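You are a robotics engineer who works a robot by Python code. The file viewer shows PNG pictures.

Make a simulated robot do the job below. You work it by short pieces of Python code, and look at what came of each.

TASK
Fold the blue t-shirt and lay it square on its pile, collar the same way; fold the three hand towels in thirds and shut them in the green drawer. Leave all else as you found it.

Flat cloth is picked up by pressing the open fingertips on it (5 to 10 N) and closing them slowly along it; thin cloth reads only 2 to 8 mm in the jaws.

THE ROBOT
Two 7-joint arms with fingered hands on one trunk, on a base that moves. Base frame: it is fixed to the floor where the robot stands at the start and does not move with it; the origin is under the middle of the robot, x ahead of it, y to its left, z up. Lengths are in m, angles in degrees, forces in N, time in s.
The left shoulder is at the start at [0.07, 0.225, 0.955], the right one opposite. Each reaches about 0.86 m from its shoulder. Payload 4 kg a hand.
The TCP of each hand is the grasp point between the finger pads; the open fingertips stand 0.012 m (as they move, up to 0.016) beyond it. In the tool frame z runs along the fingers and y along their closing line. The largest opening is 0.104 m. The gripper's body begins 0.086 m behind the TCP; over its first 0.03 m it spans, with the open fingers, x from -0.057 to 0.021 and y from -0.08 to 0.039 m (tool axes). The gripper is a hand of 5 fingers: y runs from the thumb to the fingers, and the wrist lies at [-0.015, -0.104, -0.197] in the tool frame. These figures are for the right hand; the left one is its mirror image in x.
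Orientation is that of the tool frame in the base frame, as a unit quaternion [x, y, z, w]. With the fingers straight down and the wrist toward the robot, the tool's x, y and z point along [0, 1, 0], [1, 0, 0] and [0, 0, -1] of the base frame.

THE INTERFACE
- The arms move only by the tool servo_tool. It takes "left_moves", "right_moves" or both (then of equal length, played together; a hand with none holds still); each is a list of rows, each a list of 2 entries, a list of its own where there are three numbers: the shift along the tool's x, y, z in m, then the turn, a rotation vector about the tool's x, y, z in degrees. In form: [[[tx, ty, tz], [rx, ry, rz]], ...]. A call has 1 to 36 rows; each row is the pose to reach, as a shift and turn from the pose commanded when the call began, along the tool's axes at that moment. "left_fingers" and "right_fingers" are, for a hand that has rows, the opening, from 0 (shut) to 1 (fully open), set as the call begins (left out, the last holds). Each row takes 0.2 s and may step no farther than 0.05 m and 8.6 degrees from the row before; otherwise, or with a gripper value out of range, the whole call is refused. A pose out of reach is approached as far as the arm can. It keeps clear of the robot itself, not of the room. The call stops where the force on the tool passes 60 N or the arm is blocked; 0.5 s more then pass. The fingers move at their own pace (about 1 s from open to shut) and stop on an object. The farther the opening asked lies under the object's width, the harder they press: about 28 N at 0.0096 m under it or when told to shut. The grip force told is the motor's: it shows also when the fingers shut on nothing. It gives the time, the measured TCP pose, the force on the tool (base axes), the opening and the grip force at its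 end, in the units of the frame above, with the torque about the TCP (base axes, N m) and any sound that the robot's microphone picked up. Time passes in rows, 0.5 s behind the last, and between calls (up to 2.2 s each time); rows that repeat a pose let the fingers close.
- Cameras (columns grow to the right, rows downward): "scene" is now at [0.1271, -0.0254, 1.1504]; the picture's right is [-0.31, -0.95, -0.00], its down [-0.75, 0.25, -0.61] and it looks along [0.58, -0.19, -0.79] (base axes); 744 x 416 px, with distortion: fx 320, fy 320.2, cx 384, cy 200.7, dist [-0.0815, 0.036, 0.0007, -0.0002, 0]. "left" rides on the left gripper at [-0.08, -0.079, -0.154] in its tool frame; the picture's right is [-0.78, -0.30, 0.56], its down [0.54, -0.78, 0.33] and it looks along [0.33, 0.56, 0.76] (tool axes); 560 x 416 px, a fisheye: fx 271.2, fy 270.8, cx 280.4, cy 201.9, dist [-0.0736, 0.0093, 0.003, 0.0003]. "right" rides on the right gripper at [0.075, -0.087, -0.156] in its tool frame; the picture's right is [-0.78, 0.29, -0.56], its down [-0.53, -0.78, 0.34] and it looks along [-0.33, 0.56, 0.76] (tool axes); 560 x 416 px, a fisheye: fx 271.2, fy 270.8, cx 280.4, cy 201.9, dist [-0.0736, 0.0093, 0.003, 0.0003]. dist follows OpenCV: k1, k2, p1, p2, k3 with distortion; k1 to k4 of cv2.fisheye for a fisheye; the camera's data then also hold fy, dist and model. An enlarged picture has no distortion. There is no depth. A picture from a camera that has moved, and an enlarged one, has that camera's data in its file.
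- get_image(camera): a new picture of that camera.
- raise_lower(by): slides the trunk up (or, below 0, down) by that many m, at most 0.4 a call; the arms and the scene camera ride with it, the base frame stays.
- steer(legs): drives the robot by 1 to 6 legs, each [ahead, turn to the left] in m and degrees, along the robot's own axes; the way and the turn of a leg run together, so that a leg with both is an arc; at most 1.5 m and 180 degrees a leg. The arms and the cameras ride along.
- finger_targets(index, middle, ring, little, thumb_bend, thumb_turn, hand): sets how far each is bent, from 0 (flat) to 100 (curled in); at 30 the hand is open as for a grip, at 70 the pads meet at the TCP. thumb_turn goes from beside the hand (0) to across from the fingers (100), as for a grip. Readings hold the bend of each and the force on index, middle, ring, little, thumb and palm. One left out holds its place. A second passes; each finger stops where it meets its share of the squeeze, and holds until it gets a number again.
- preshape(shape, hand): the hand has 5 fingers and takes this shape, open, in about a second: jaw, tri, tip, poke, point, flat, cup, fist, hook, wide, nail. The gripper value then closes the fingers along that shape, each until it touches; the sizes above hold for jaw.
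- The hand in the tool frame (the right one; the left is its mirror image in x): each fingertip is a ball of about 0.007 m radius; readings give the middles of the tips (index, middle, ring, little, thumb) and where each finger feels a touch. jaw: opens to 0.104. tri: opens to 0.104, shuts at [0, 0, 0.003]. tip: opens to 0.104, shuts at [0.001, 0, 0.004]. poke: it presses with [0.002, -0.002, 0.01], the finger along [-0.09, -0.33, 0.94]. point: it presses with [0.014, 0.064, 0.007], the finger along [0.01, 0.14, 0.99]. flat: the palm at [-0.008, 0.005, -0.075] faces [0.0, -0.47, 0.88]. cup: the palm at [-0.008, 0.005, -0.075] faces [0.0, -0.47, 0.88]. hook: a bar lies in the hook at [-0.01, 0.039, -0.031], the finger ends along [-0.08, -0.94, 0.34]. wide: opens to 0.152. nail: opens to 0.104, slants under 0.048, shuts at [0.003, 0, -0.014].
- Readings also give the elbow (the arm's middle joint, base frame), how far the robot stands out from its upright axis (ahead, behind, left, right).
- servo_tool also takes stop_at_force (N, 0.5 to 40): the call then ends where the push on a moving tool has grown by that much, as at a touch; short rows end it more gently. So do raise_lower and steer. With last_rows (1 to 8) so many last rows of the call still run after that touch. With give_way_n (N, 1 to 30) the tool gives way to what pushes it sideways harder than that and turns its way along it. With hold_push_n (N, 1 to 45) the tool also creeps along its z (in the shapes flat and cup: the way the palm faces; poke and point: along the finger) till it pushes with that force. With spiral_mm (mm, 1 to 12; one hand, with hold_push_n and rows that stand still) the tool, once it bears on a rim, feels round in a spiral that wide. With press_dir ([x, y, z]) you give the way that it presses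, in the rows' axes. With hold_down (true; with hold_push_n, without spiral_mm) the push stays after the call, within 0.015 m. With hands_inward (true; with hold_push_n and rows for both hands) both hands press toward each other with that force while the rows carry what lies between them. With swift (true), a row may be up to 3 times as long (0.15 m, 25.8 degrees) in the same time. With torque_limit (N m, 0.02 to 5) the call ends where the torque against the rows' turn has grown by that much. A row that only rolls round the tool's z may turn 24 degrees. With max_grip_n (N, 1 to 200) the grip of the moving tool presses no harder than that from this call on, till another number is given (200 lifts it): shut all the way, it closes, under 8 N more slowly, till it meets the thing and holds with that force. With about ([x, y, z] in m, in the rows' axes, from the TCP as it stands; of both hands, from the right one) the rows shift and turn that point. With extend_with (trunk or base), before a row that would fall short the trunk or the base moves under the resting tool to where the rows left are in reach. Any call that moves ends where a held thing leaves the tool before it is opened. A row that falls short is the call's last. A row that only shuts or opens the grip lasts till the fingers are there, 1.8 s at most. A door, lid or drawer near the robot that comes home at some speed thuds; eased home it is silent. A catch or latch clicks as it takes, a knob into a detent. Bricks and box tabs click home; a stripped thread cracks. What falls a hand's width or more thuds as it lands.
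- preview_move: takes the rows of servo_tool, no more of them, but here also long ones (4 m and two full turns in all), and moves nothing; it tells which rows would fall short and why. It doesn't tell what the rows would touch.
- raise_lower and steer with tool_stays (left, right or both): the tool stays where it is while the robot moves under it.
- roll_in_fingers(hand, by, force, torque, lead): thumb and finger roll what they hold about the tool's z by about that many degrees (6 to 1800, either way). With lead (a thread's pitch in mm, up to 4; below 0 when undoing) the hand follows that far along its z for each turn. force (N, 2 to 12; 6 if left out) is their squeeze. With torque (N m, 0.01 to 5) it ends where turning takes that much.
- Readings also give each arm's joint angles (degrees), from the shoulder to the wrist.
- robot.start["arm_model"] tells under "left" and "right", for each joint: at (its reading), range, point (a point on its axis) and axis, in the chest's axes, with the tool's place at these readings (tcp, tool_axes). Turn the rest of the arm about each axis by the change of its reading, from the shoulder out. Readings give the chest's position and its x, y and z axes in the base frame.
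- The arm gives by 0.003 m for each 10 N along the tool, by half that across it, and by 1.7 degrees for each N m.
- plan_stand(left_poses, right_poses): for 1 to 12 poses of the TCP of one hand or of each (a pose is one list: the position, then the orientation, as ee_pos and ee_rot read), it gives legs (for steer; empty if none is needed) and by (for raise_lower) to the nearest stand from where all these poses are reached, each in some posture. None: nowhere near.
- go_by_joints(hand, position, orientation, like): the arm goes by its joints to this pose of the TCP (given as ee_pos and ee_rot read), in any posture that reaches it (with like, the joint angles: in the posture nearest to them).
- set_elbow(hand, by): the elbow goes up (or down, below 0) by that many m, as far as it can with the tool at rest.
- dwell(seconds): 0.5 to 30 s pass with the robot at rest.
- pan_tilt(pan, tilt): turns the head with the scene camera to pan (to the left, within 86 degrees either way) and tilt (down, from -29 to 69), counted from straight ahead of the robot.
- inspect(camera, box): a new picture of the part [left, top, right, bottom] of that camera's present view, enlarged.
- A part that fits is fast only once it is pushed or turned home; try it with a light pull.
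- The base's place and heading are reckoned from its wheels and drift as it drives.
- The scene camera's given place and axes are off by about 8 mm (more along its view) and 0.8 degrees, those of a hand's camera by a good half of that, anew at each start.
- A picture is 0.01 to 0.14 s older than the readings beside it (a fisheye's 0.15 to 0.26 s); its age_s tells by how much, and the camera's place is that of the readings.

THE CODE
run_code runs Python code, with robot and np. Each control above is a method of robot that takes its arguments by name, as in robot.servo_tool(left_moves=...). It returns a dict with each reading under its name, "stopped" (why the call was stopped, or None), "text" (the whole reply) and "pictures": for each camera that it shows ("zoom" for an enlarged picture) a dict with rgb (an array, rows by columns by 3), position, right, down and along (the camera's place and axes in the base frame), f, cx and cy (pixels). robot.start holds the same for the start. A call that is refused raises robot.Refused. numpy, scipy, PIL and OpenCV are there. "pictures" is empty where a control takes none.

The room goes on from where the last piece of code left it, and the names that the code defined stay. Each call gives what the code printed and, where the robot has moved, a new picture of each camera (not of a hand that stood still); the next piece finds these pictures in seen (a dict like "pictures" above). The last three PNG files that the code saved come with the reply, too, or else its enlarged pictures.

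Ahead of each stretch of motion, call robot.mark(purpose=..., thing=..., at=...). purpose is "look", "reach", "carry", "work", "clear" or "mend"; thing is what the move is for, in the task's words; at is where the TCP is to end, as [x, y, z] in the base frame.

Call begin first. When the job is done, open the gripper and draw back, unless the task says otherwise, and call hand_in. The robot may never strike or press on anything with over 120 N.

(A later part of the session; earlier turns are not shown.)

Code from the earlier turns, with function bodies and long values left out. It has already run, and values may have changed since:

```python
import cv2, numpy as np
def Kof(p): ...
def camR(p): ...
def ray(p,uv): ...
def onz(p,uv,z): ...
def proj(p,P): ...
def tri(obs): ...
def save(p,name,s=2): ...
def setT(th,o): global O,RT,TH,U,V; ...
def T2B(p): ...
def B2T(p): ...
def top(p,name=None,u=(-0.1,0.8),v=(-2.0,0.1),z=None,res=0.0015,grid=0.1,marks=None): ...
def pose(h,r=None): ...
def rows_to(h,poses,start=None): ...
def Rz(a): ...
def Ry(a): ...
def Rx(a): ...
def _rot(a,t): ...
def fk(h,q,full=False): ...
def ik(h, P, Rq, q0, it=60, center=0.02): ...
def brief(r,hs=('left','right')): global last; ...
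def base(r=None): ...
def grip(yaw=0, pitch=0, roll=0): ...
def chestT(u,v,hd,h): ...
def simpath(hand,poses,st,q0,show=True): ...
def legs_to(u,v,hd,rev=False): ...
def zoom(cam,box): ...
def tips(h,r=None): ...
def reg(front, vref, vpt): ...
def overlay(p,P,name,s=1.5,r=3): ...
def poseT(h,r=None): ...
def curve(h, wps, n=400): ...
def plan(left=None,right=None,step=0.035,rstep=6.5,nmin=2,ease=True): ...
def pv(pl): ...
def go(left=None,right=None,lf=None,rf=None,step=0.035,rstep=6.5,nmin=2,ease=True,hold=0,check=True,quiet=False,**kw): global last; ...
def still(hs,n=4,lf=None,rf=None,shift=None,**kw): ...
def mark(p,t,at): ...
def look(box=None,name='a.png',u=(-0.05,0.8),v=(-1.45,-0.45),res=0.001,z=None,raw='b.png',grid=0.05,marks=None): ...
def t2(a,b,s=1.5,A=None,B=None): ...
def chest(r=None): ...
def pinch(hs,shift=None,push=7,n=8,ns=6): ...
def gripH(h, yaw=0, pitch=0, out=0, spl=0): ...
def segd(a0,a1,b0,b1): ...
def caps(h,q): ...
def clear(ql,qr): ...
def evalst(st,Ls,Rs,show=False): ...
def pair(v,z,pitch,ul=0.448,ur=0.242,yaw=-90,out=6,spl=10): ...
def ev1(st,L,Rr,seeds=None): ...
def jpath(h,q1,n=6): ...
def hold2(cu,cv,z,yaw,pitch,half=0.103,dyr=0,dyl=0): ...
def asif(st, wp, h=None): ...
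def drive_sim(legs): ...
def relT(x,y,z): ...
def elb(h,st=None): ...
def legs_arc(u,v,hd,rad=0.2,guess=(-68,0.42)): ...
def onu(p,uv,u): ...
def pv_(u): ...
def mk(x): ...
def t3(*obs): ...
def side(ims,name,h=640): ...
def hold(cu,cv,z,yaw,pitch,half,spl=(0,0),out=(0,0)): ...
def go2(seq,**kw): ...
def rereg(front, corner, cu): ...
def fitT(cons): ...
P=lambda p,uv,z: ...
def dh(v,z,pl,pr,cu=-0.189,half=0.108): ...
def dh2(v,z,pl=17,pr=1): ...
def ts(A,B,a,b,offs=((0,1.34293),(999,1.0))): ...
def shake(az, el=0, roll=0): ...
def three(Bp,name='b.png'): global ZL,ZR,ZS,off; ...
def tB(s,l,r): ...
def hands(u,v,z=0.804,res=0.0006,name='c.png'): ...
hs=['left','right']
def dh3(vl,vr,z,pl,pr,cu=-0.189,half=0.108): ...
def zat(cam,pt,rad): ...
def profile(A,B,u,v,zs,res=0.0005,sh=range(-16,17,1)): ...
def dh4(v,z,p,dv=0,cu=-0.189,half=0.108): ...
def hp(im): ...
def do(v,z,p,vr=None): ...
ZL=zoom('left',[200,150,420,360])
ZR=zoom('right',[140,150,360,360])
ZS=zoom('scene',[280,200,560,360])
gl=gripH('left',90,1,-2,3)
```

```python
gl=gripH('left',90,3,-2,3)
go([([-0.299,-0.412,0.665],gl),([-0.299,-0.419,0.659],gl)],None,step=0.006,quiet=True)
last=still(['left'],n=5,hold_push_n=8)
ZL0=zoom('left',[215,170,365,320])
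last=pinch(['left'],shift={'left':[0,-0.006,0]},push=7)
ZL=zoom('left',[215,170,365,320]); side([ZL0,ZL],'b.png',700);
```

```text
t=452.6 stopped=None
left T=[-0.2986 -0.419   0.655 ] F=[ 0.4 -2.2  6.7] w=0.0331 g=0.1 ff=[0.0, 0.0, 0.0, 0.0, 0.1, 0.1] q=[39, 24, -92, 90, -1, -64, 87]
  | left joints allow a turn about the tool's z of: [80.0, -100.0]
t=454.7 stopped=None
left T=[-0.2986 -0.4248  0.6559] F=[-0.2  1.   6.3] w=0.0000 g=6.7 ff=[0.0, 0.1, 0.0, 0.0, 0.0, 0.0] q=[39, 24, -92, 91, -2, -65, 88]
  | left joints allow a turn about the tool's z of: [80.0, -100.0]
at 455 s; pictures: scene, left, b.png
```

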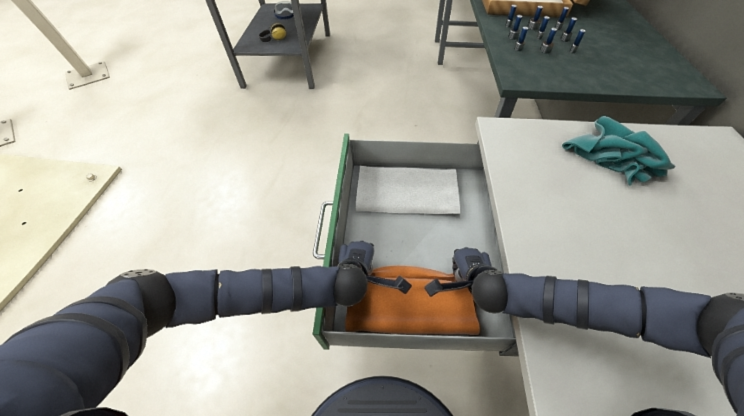

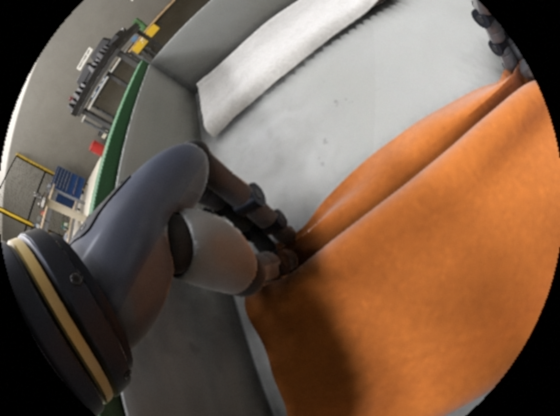

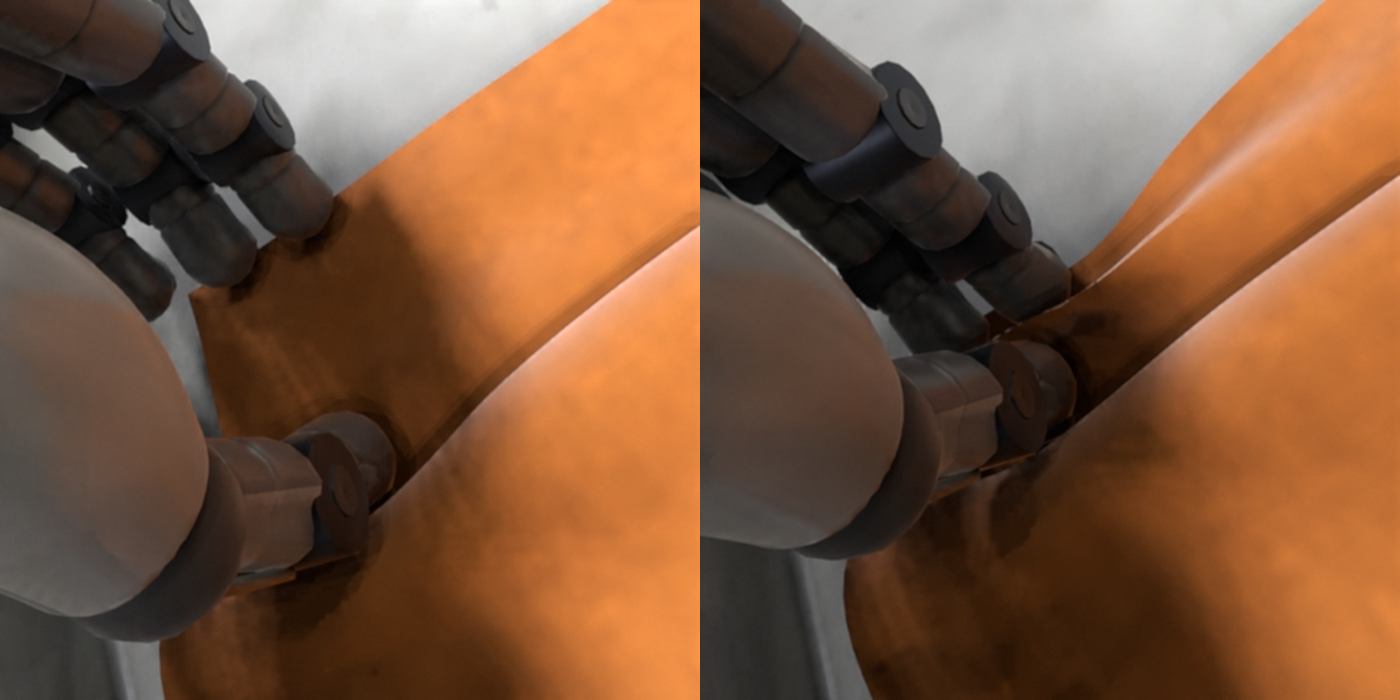

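```python
mark('mend','orange hand towel',[-0.30,-0.38,0.92])
go2([do(-0.415,0.68,2,-0.42),do(-0.39,0.75,3),do(-0.38,0.83,5),do(-0.375,0.92,8)],lf=0,rf=0,max_grip_n=28,step=0.018)
ZS=zoom('scene',[280,150,560,340]); save(ZS,'a.png',1.7)
ZL=zoom('left',[215,170,365,320]); ZR=zoom('right',[195,170,345,320]); side([ZL,ZR],'b.png',600);
```

```text
t=458.7 stopped=None
left T=[-0.3009 -0.3756  0.9174] F=[ 0.4 -1.7  0.8] w=0.0000 g=27.8 ff=[0.0, 0.0, 0.1, 0.0, 0.1, 0.1] q=[60, 29, -79, 119, 21, -91, 76]
right T=[-0.0693 -0.375   0.92  ] F=[-1.5 -1.6 -1.3] w=0.0058 g=28.3 ff=[0.1, 0.0, 0.0, 0.0, 0.0, 0.0] q=[60, 55, -78, 129, 25, -79, 75]
  | left joints allow a turn about the tool's z of: [240.0, -90.0] | right joints allow a turn about the tool's z of: [90.0, -240.0]
at 460 s; pictures: scene, right, left, a.png, b.png
```

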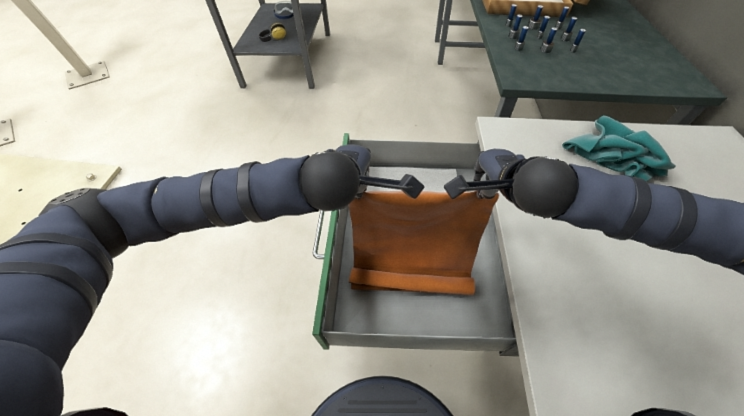

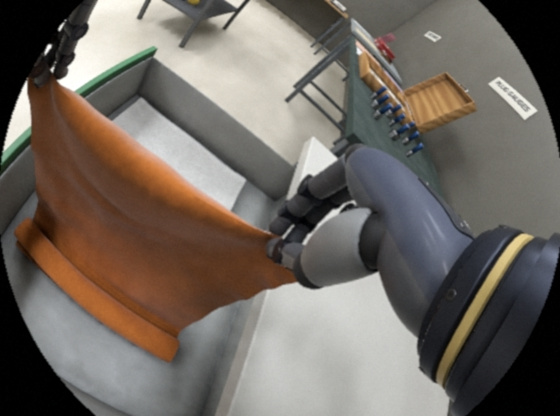

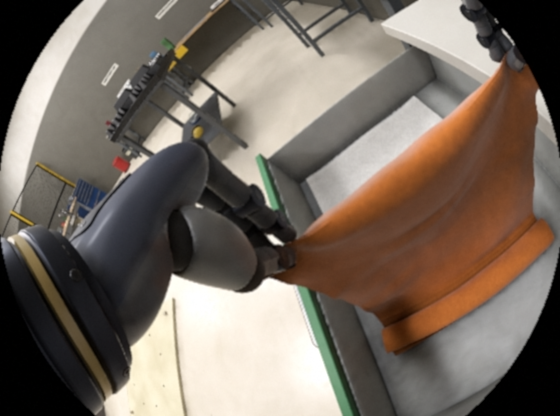

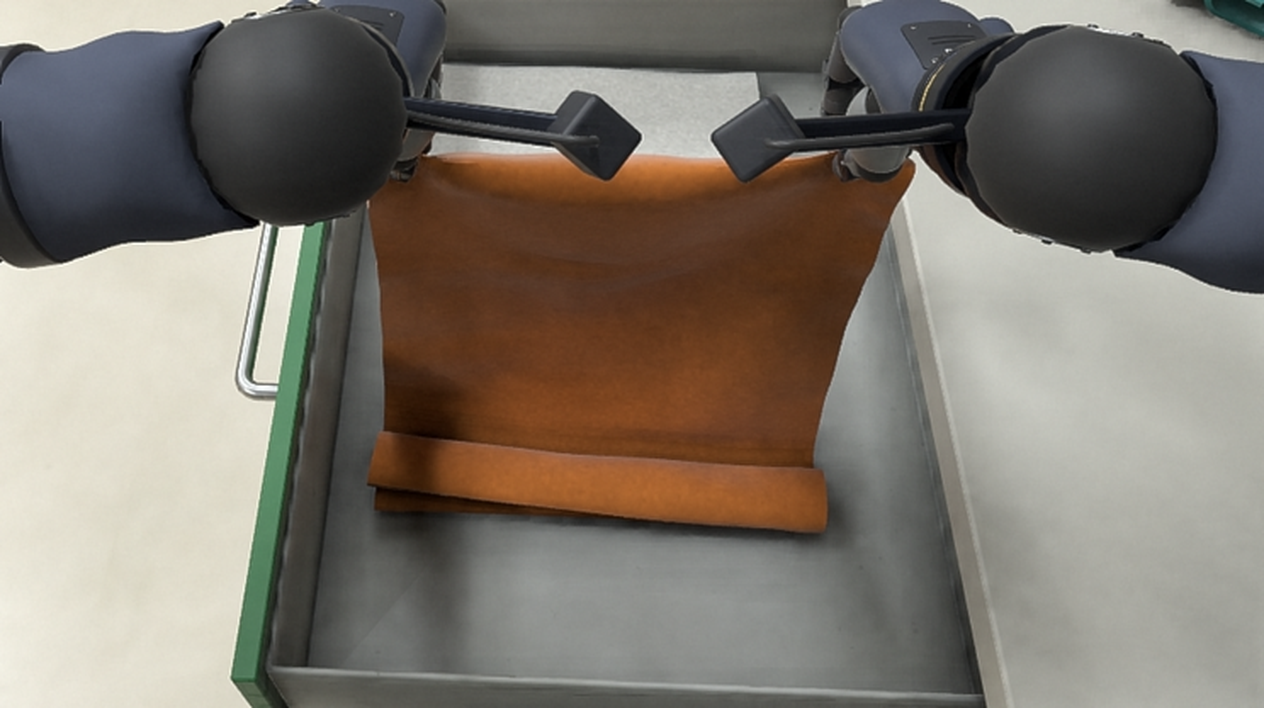

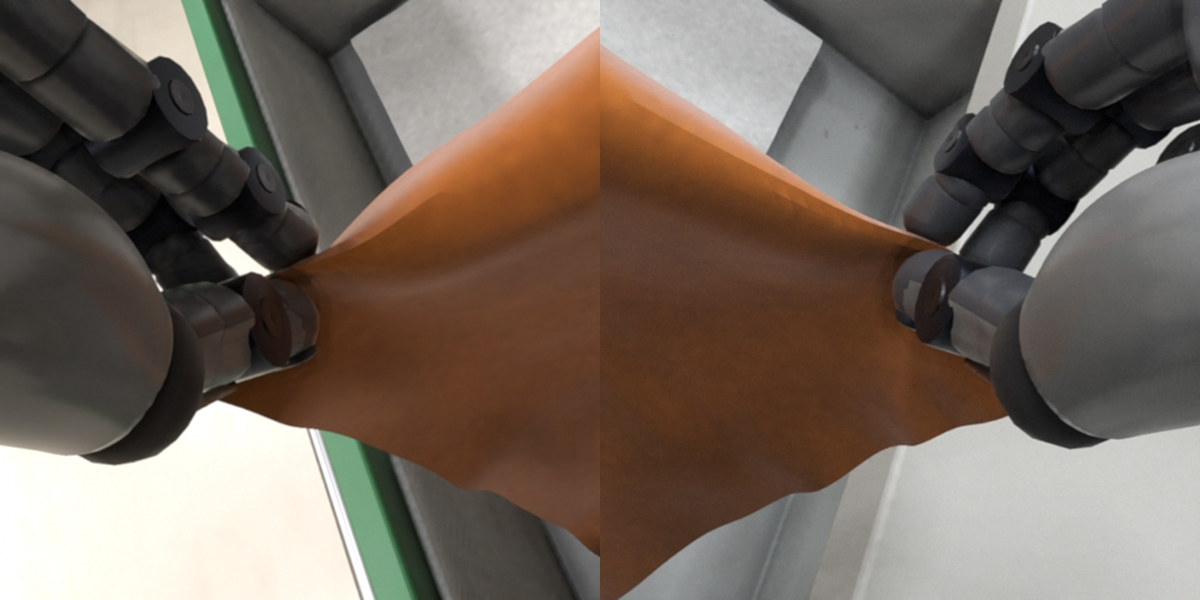

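```python
hd=base()[2]; c=relT(0.54,0,1.34)
mark('mend','orange hand towel',[0.30,-0.77,1.34])
go2([do(-0.37,1.05,16),hold(-0.21,-0.355,1.21,91,30,0.117),hold(c[0],c[1],1.34,hd,42,0.118)],step=0.035)
r=robot.steer(legs=[[0.0,float(-1-base()[2])]]); last=r; brief(r,hs); print(base())
S=robot.get_image(camera='scene')['pictures']['scene']; save(S,'a.png',1.8)
```

```text
t=463.7 stopped=None
left T=[-0.3741 -0.3378  1.3402] F=[ 1.3 -2.   2.4] w=0.0000 g=28.5 ff=[0.1, 0.1, 0.0, 0.0, 0.0, 0.0] q=[96, 33, -51, 121, 34, -102, 60]
right T=[-0.1395 -0.3285  1.3399] F=[-2.3 -1.2 -2.9] w=0.0051 g=27.8 ff=[0.0, 0.0, 0.1, 0.0, 0.0, 0.1] q=[101, 36, -58, 121, 38, -99, 65]
  | left joints allow a turn about the tool's z of: [230.0, -100.0] | right joints allow a turn about the tool's z of: [100.0, -230.0]
t=468.3 stopped=None
left T=[ 0.3094 -0.7669  1.3395] F=[-3.1  0.3  3.5] w=0.0000 g=27.9 ff=[0.0, 0.0, 0.0, 0.0, 0.0, 0.1] q=[95, 33, -52, 121, 34, -102, 60]
right T=[ 0.3058 -1.0016  1.34  ] F=[-0.4  2.5 -1.8] w=0.0051 g=28.3 ff=[0.0, 0.0, 0.0, 0.1, 0.0, 0.0] q=[101, 36, -58, 121, 38, -99, 65]
[-0.2355 -0.8756 -0.6556]
at 469 s; pictures: scene, right, left, a.png
```

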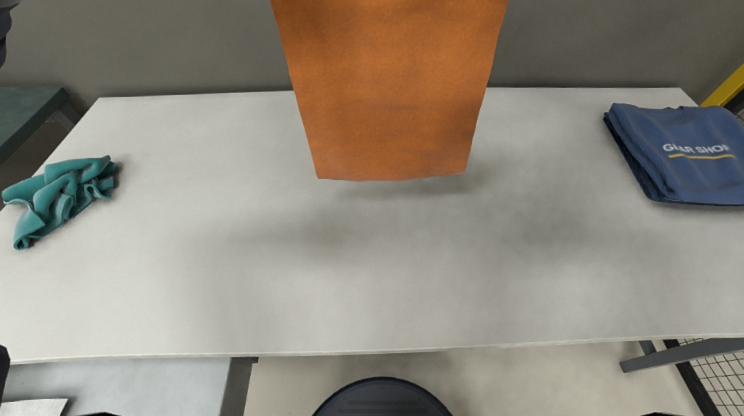

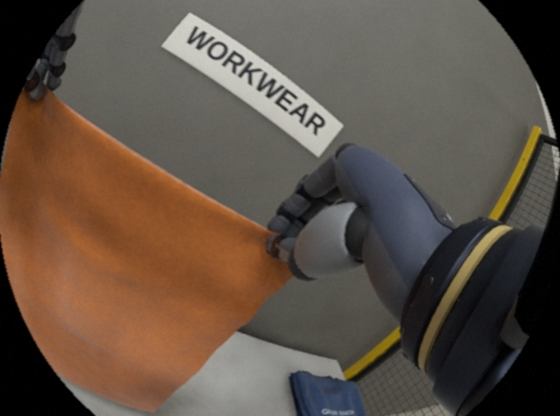

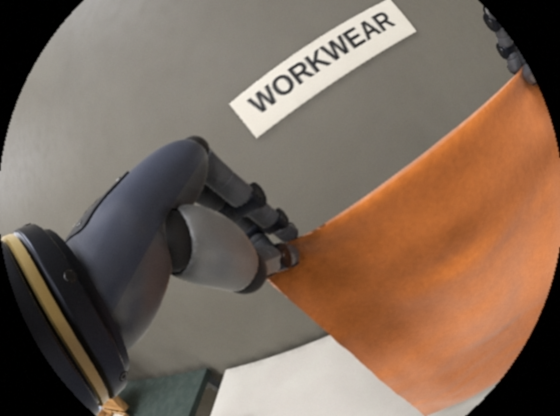

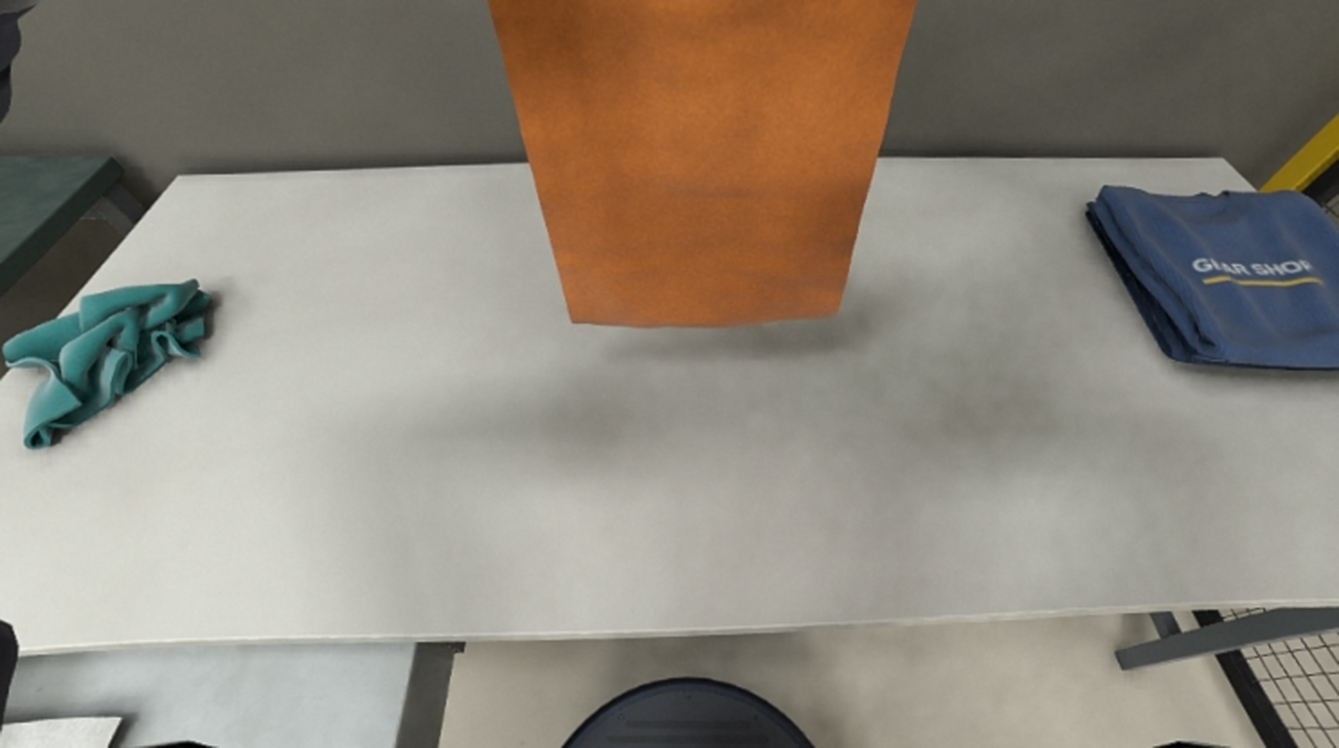

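```python
f=lambda x,y:P(S,(x/1.8,y/1.8),0.8)
fitT([(f(176,175),0.762,0.0),(f(1223,157),0.762,-1.9),(f(100,651),0.003,None),(f(1200,603),0.003,None)])
print(poseT('left')[0],poseT('right')[0])
CV=-0.89; H=0.118
mark('mend','orange hand towel',[0.105,CV+H,0.885])
seq=[hold(0.47,CV,1.32,0,46,H),hold(0.545,CV,1.27,0,48,H),hold(0.50,CV,1.205,0,42,H),hold(0.40,CV,1.122,0,28,H),hold(0.29,CV,1.03,0,12,H),hold(0.19,CV,0.948,0,-3,H),hold(0.11,CV,0.885,0,-15,H)]
go2(seq,step=0.03)
S,Z=look(u=(-0.03,0.65),v=(-1.2,-0.6),res=0.0008)
```

```text
turn 1.04 res [ 0.005  0.004  0.    -0.004 -0.007  0.001]
base [-0.2393 -0.8859 -1.6927]
[ 0.3075 -0.787   1.3395] [ 0.2996 -1.0216  1.34  ]
t=476.3 stopped=None
left T=[ 0.1102 -0.7718  0.8852] F=[ 0.1 -2.9  0. ] w=0.0000 g=27.6 ff=[0.1, 0.0, 0.1, 0.0, 0.0, 0.1] q=[46, 44, -70, 139, 38, -103, 82]
right T=[ 0.1104 -1.0084  0.8853] F=[-1.2  1.1 -1. ] w=0.0055 g=27.9 ff=[0.1, 0.0, 0.0, 0.0, 0.0, 0.1] q=[55, 43, -79, 137, 41, -97, 84]
  | left joints allow a turn about the tool's z of: [260.0, -70.0] | right joints allow a turn about the tool's z of: [80.0, -250.0]
at 476 s; pictures: scene, right, left, a.png, b.png
```

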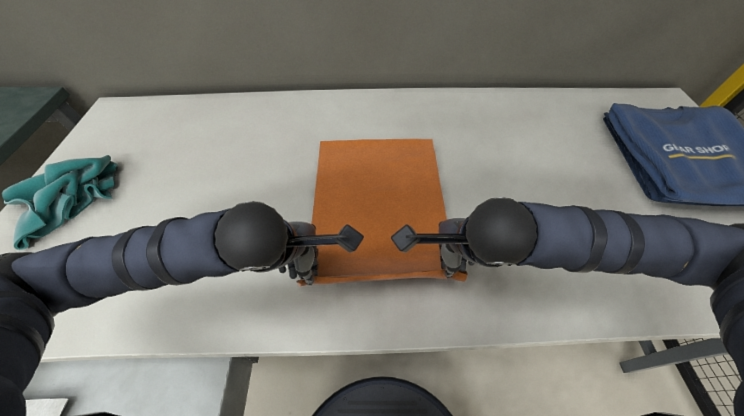

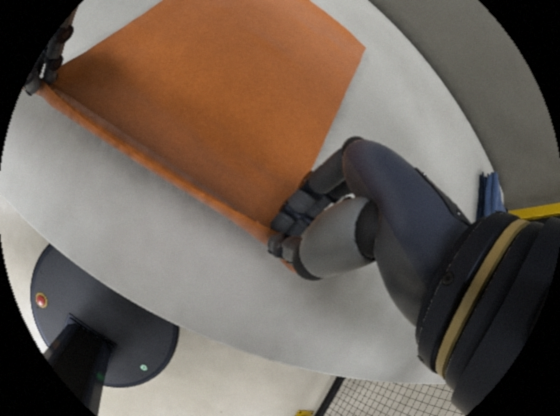

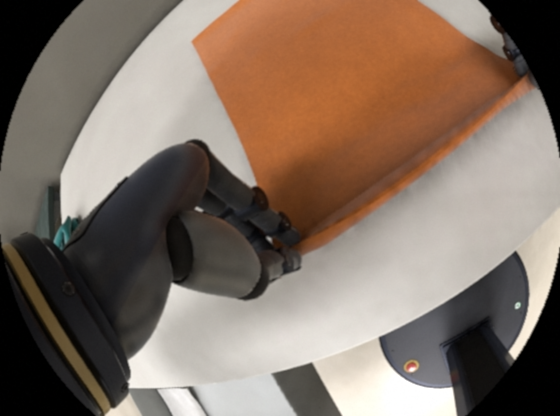

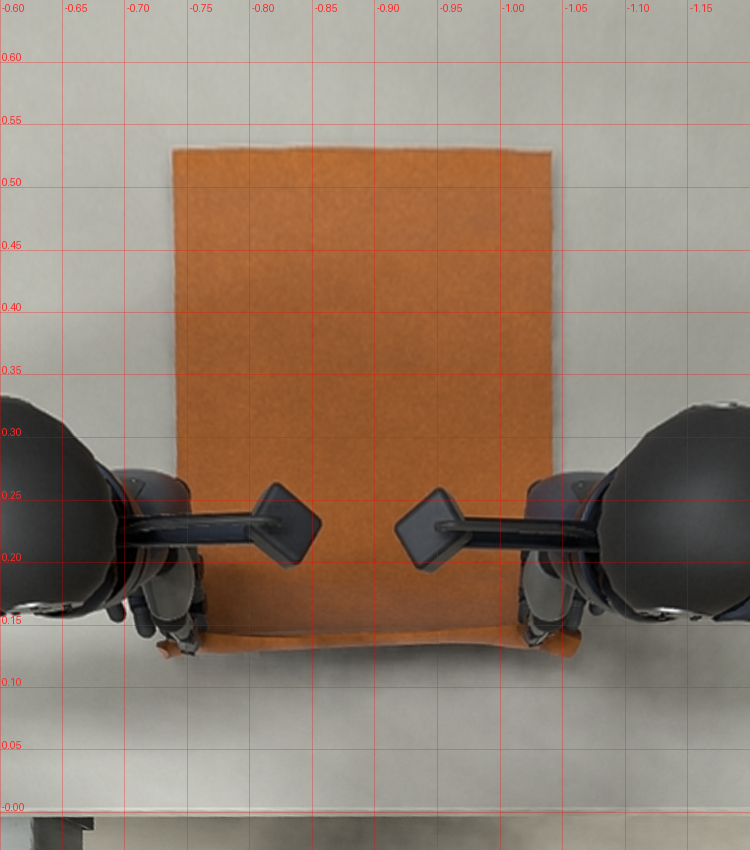

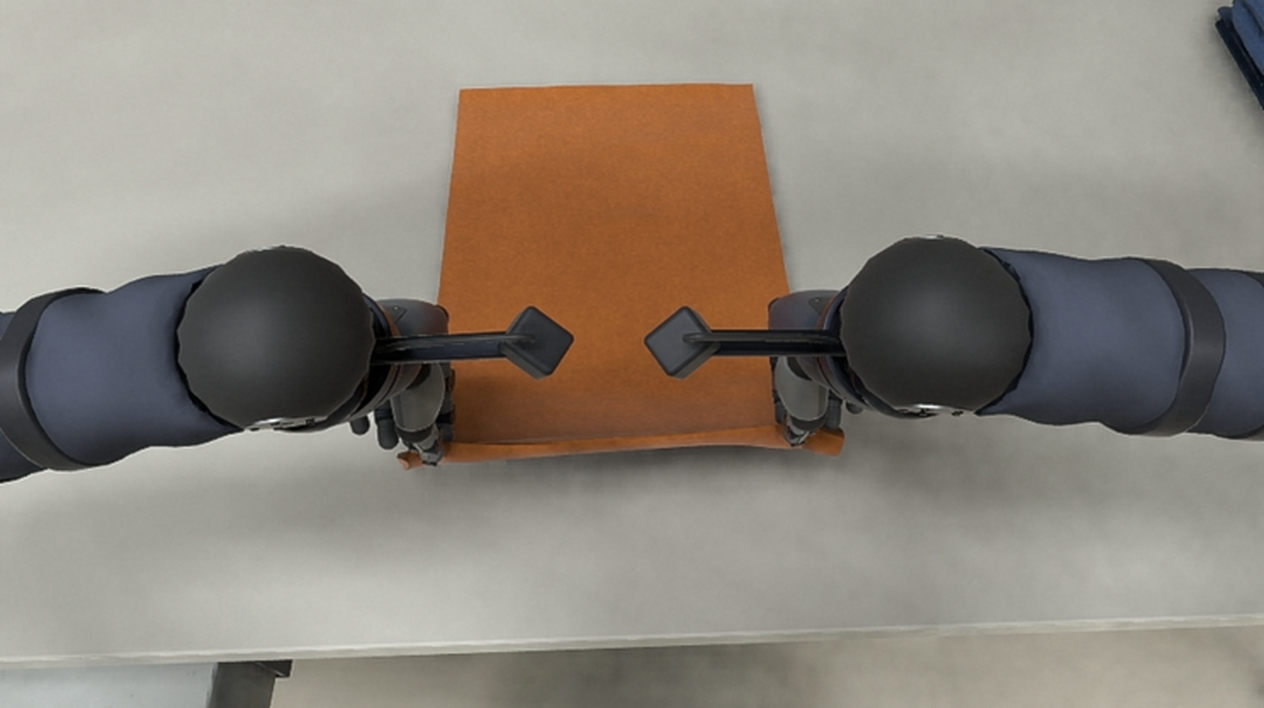

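```python
mark('work','orange hand towel',[0.295,CV+H,0.832])
seq=[hold(0.15,CV,0.896,0,-8,H),hold(0.21,CV,0.896,0.5,3,H),hold(0.265,CV,0.87,1,12,H),hold(0.298,CV,0.834,1.5,17,H)]
go2(seq,step=0.022)
S,Z=look(u=(0.05,0.6),v=(-1.15,-0.6),res=0.0007,z=0.805)
L=robot.get_image(camera='left')['pictures']['left']; Rr=robot.get_image(camera='right')['pictures']['right']; side([L,Rr],'c.png',680);
```

```text
t=479.0 stopped=None
left T=[ 0.2946 -0.773   0.8342] F=[-1.4  1.2  0.9] w=0.0000 g=28.2 ff=[0.1, 0.0, 0.0, 0.0, 0.1, 0.1] q=[44, 40, -78, 114, -2, -75, 83]
right T=[ 0.3001 -1.0083  0.8329] F=[ 0.1  2.4 -0.3] w=0.0053 g=28.0 ff=[0.1, 0.0, 0.0, 0.0, 0.0, 0.1] q=[52, 39, -86, 111, 2, -70, 84]
  | left joints allow a turn about the tool's z of: [80.0, -60.0] | right joints allow a turn about the tool's z of: [70.0, -80.0]
at 481 s; pictures: scene, right, left, a.png, b.png, c.png
```

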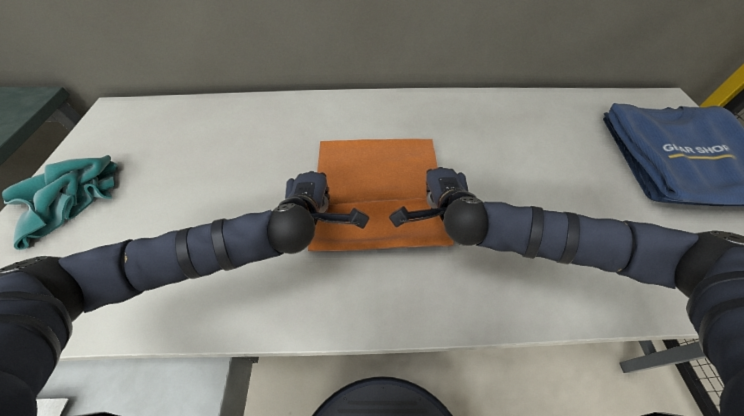

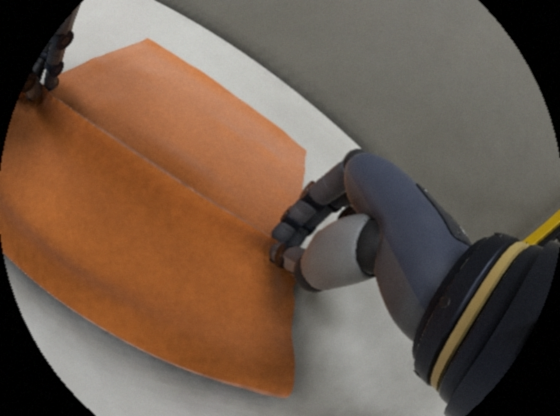

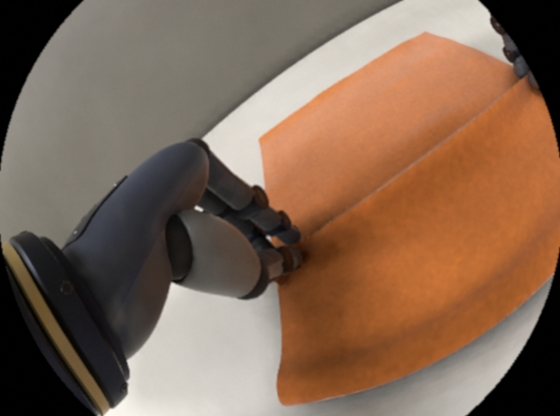

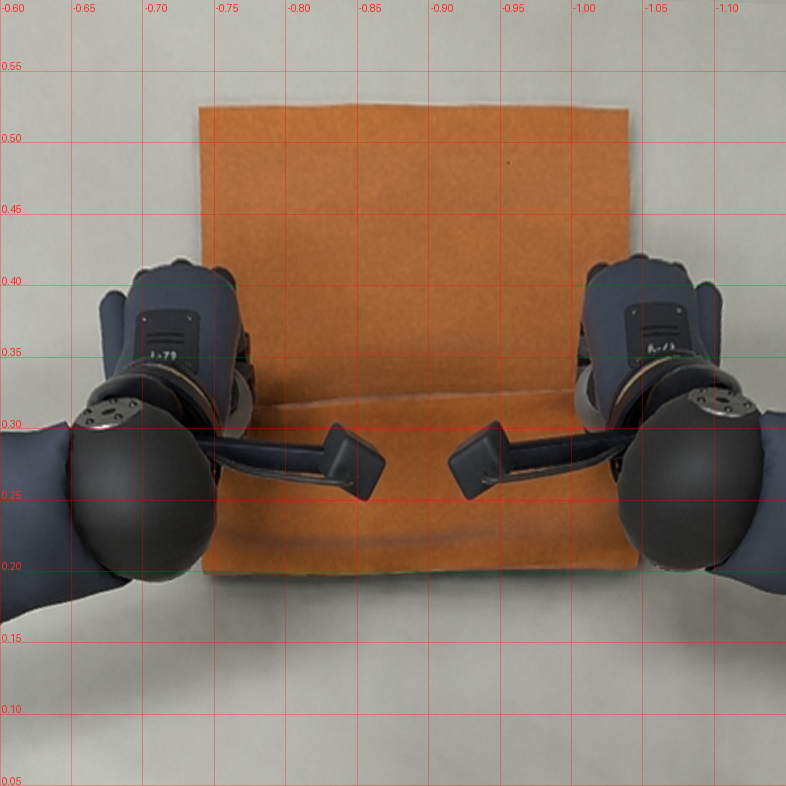

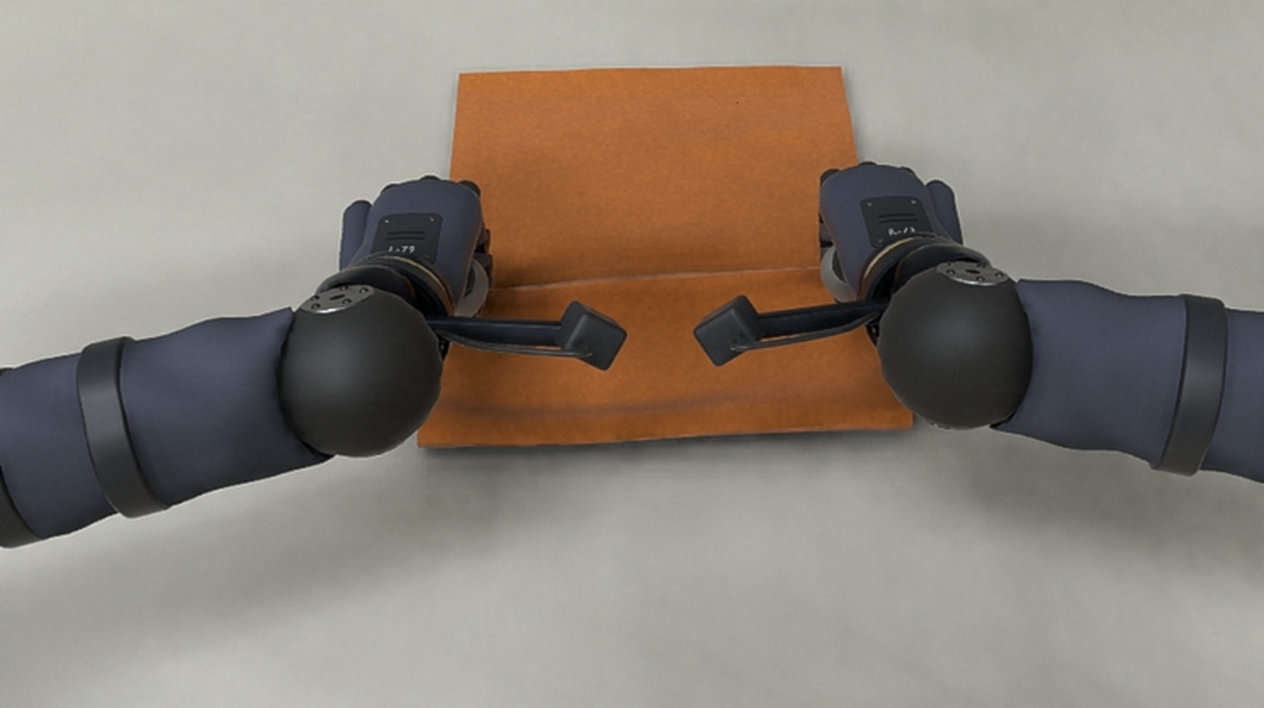

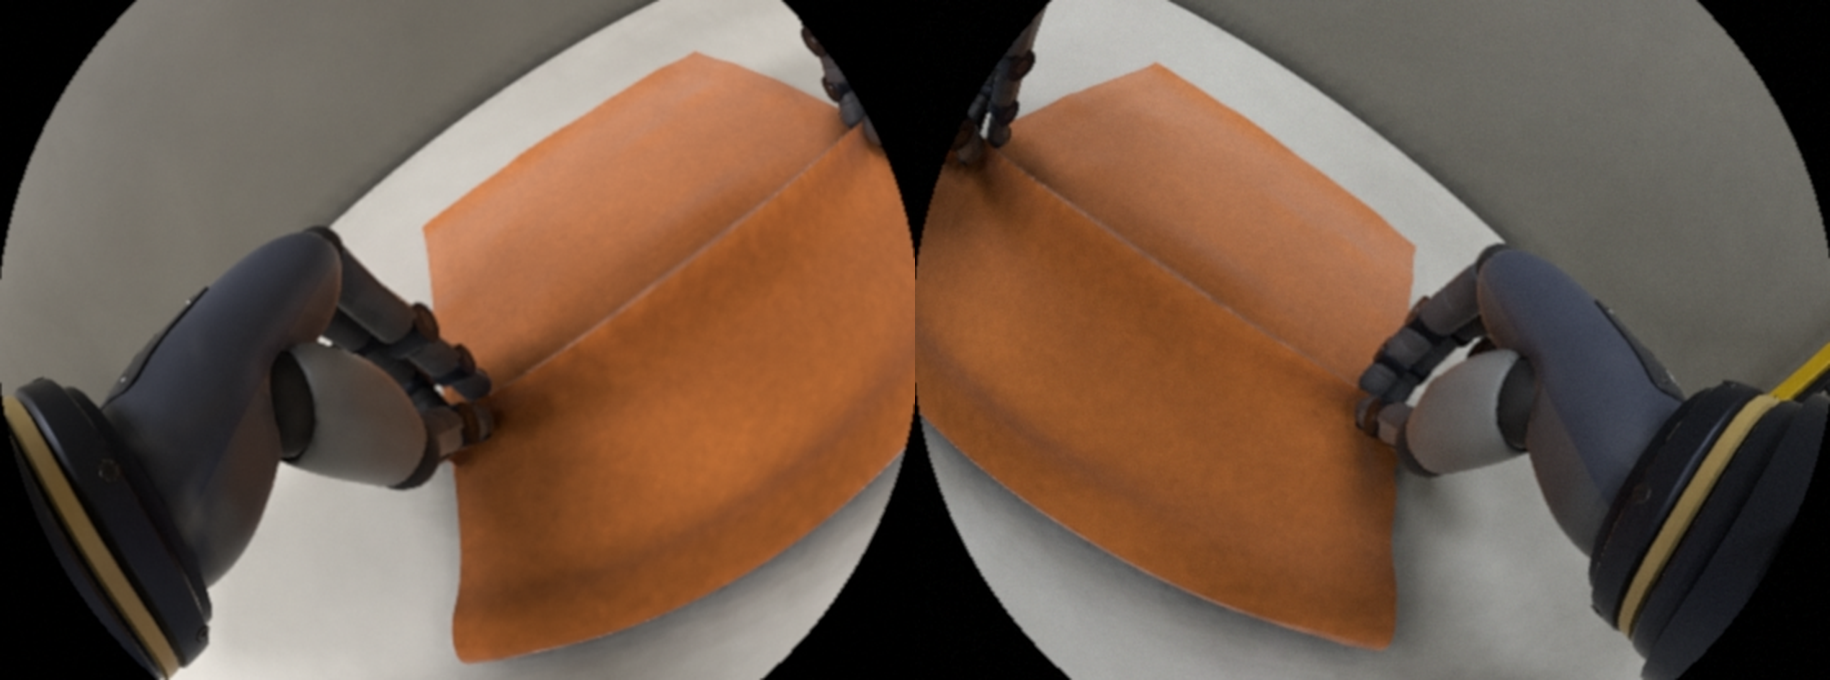

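```python
go2([hold(0.291,CV,0.826,1.5,24,H)],step=0.006,quiet=True)
mark('reach','orange hand towel',[0.494,-0.763,0.82])
seq=[hold(0.291,CV,0.834,1.5,24,H),hold(0.296,CV,0.856,1.5,21,H),hold(0.38,CV,0.875,0.5,10,.122),hold(0.46,CV,0.865,0,2,.126),hold(0.49,CV,0.845,0,0,.1265)]
go2(seq,lf=0.35,rf=0.35,step=0.018)
S,Z=look(u=(0.05,0.6),v=(-1.15,-0.6),res=0.0007,z=0.805)
hands((0.28,0.58),(-1.1,-0.68))
```

```text
t=486.1 stopped=None
left T=[ 0.4897 -0.7628  0.8439] F=[-1.  -0.8  2.4] w=0.0364 g=0.1 ff=[0.0, 0.0, 0.0, 0.1, 0.0, 0.1] q=[64, 20, -71, 58, 39, -57, 46]
right T=[ 0.49   -1.0172  0.8449] F=[-0.2  1.3 -1.5] w=0.0383 g=0.1 ff=[0.0, 0.1, 0.0, 0.1, 0.0, 0.0] q=[69, 16, -79, 53, 45, -53, 45]
  | left joints allow a turn about the tool's z of: [60.0, -60.0] | right joints allow a turn about the tool's z of: [50.0, -50.0]
at 486 s; pictures: scene, right, left, a.png, b.png, c.png
```

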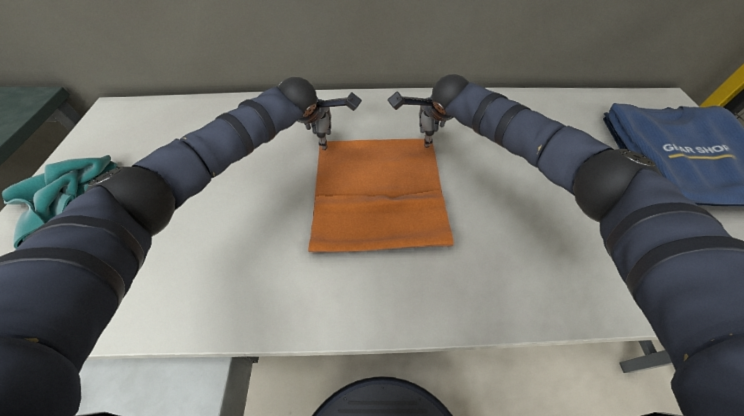

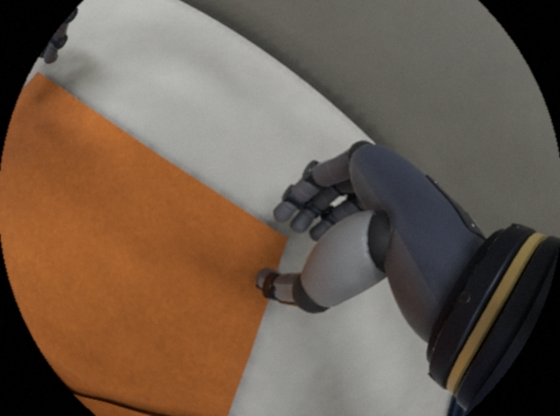

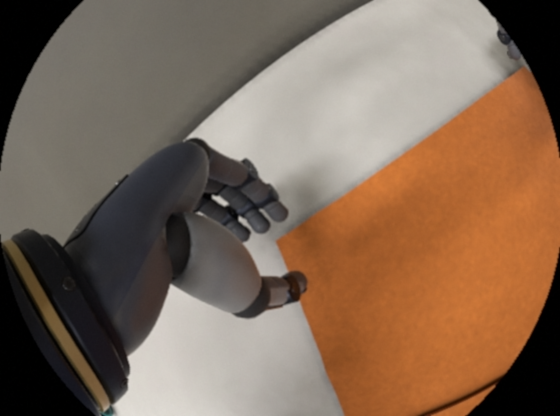

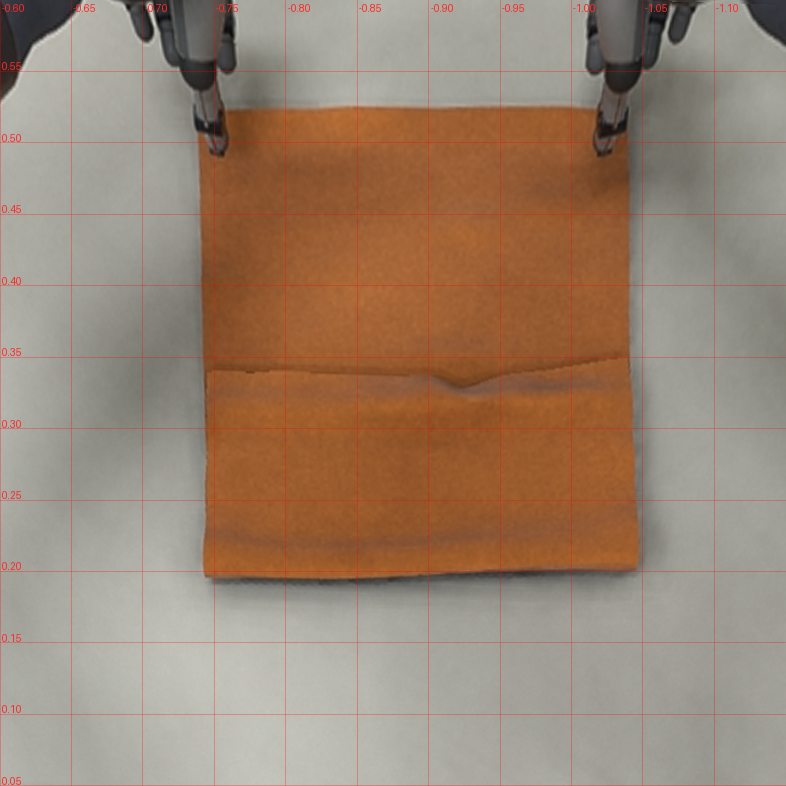

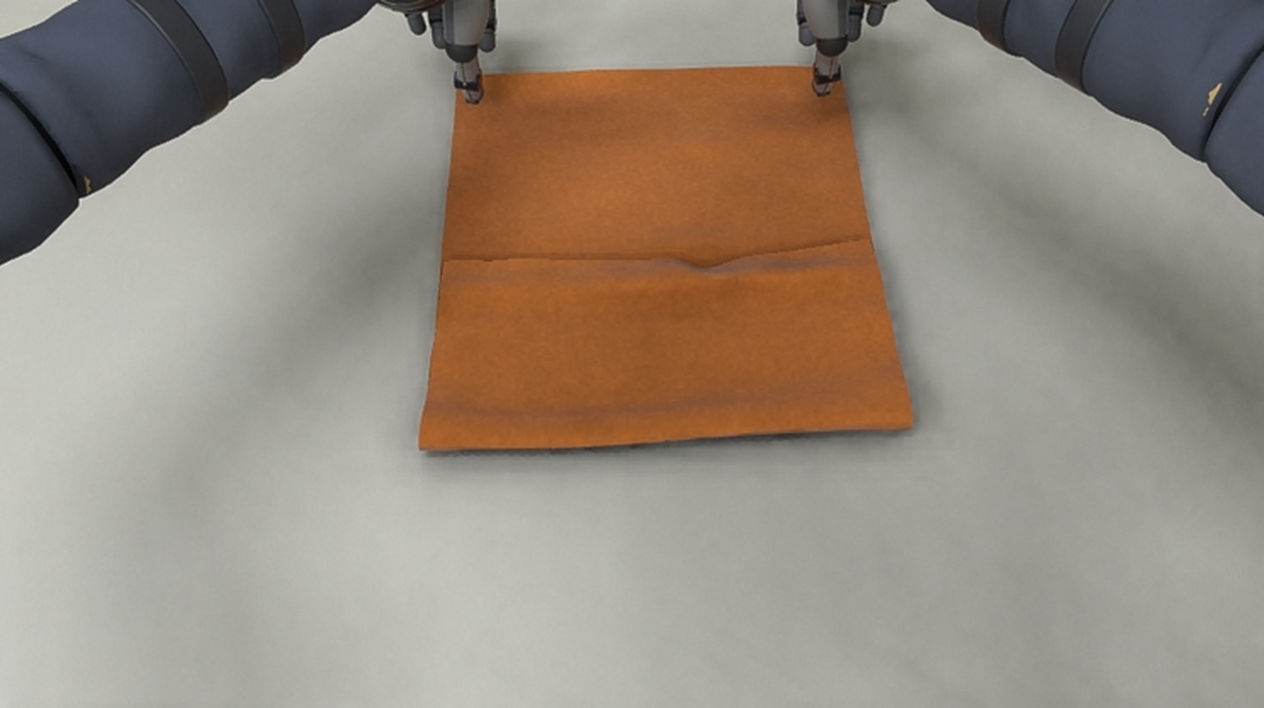

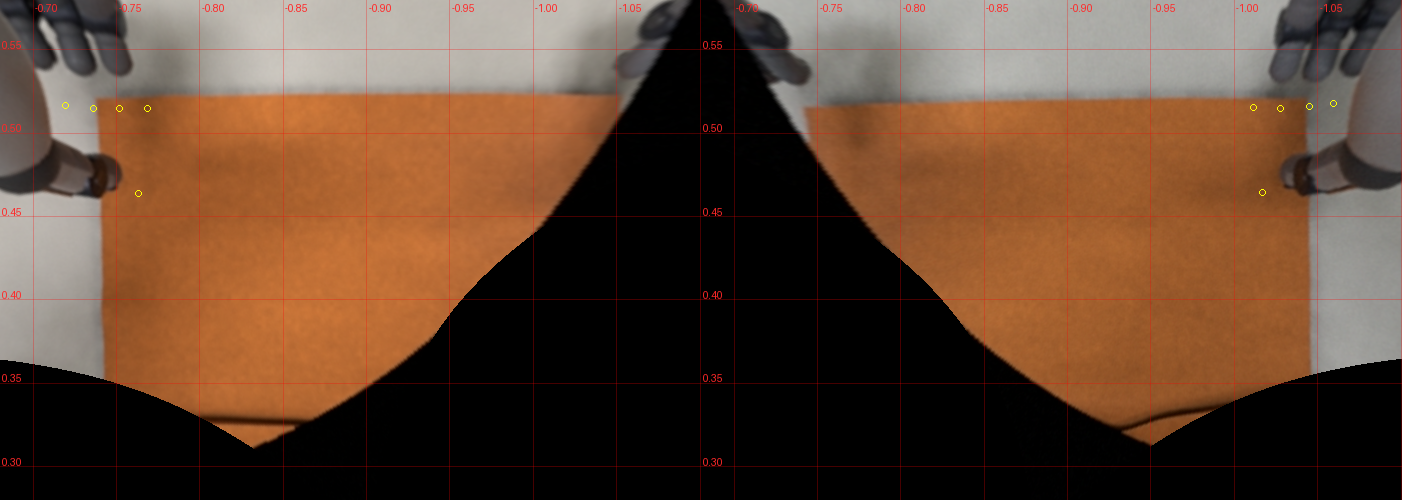

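```python
go2([hold(0.4915,CV,0.820,0,0,.1265)],step=0.02,quiet=True)
last=still(hs,n=6,hold_push_n=7)
last=pinch(hs,shift={'left':[-0.013,0,0],'right':[-0.013,0,0]})
ZL=zoom('left',[200,170,380,320]); ZR=zoom('right',[180,170,360,320]); side([ZL,ZR],'b.png',560);
```

```text
t=489.4 stopped=None
left T=[ 0.4909 -0.7642  0.8143] F=[-0.8  0.3  4.2] w=0.0365 g=0.1 ff=[0.0, 0.1, 0.0, 0.1, 0.0, 0.0] q=[62, 18, -71, 53, 38, -53, 45]
right T=[ 0.4931 -1.0165  0.8144] F=[-0.2 -0.8  6.9] w=0.0332 g=0.7 ff=[0.0, 0.1, 0.0, 0.1, 0.0, 0.1] q=[66, 13, -79, 47, 44, -48, 44]
  | left joints allow a turn about the tool's z of: [50.0, -50.0] | right joints allow a turn about the tool's z of: [40.0, -40.0]
t=491.6 stopped=None
left T=[ 0.4784 -0.7644  0.8149] F=[-1.7  0.2  9.4] w=0.0000 g=6.9 ff=[0.1, 0.1, 0.0, 0.0, 0.0, 0.1] q=[61, 20, -71, 58, 36, -55, 48]
right T=[ 0.4802 -1.0158  0.8142] F=[1.5 0.7 6.9] w=0.0139 g=7.4 ff=[0.0, 0.0, 0.0, 0.0, 0.0, 0.1] q=[65, 15, -79, 53, 41, -50, 48]
  | left joints allow a turn about the tool's z of: [60.0, -60.0] | right joints allow a turn about the tool's z of: [50.0, -50.0]
at 492 s; pictures: scene, right, left, b.png
```

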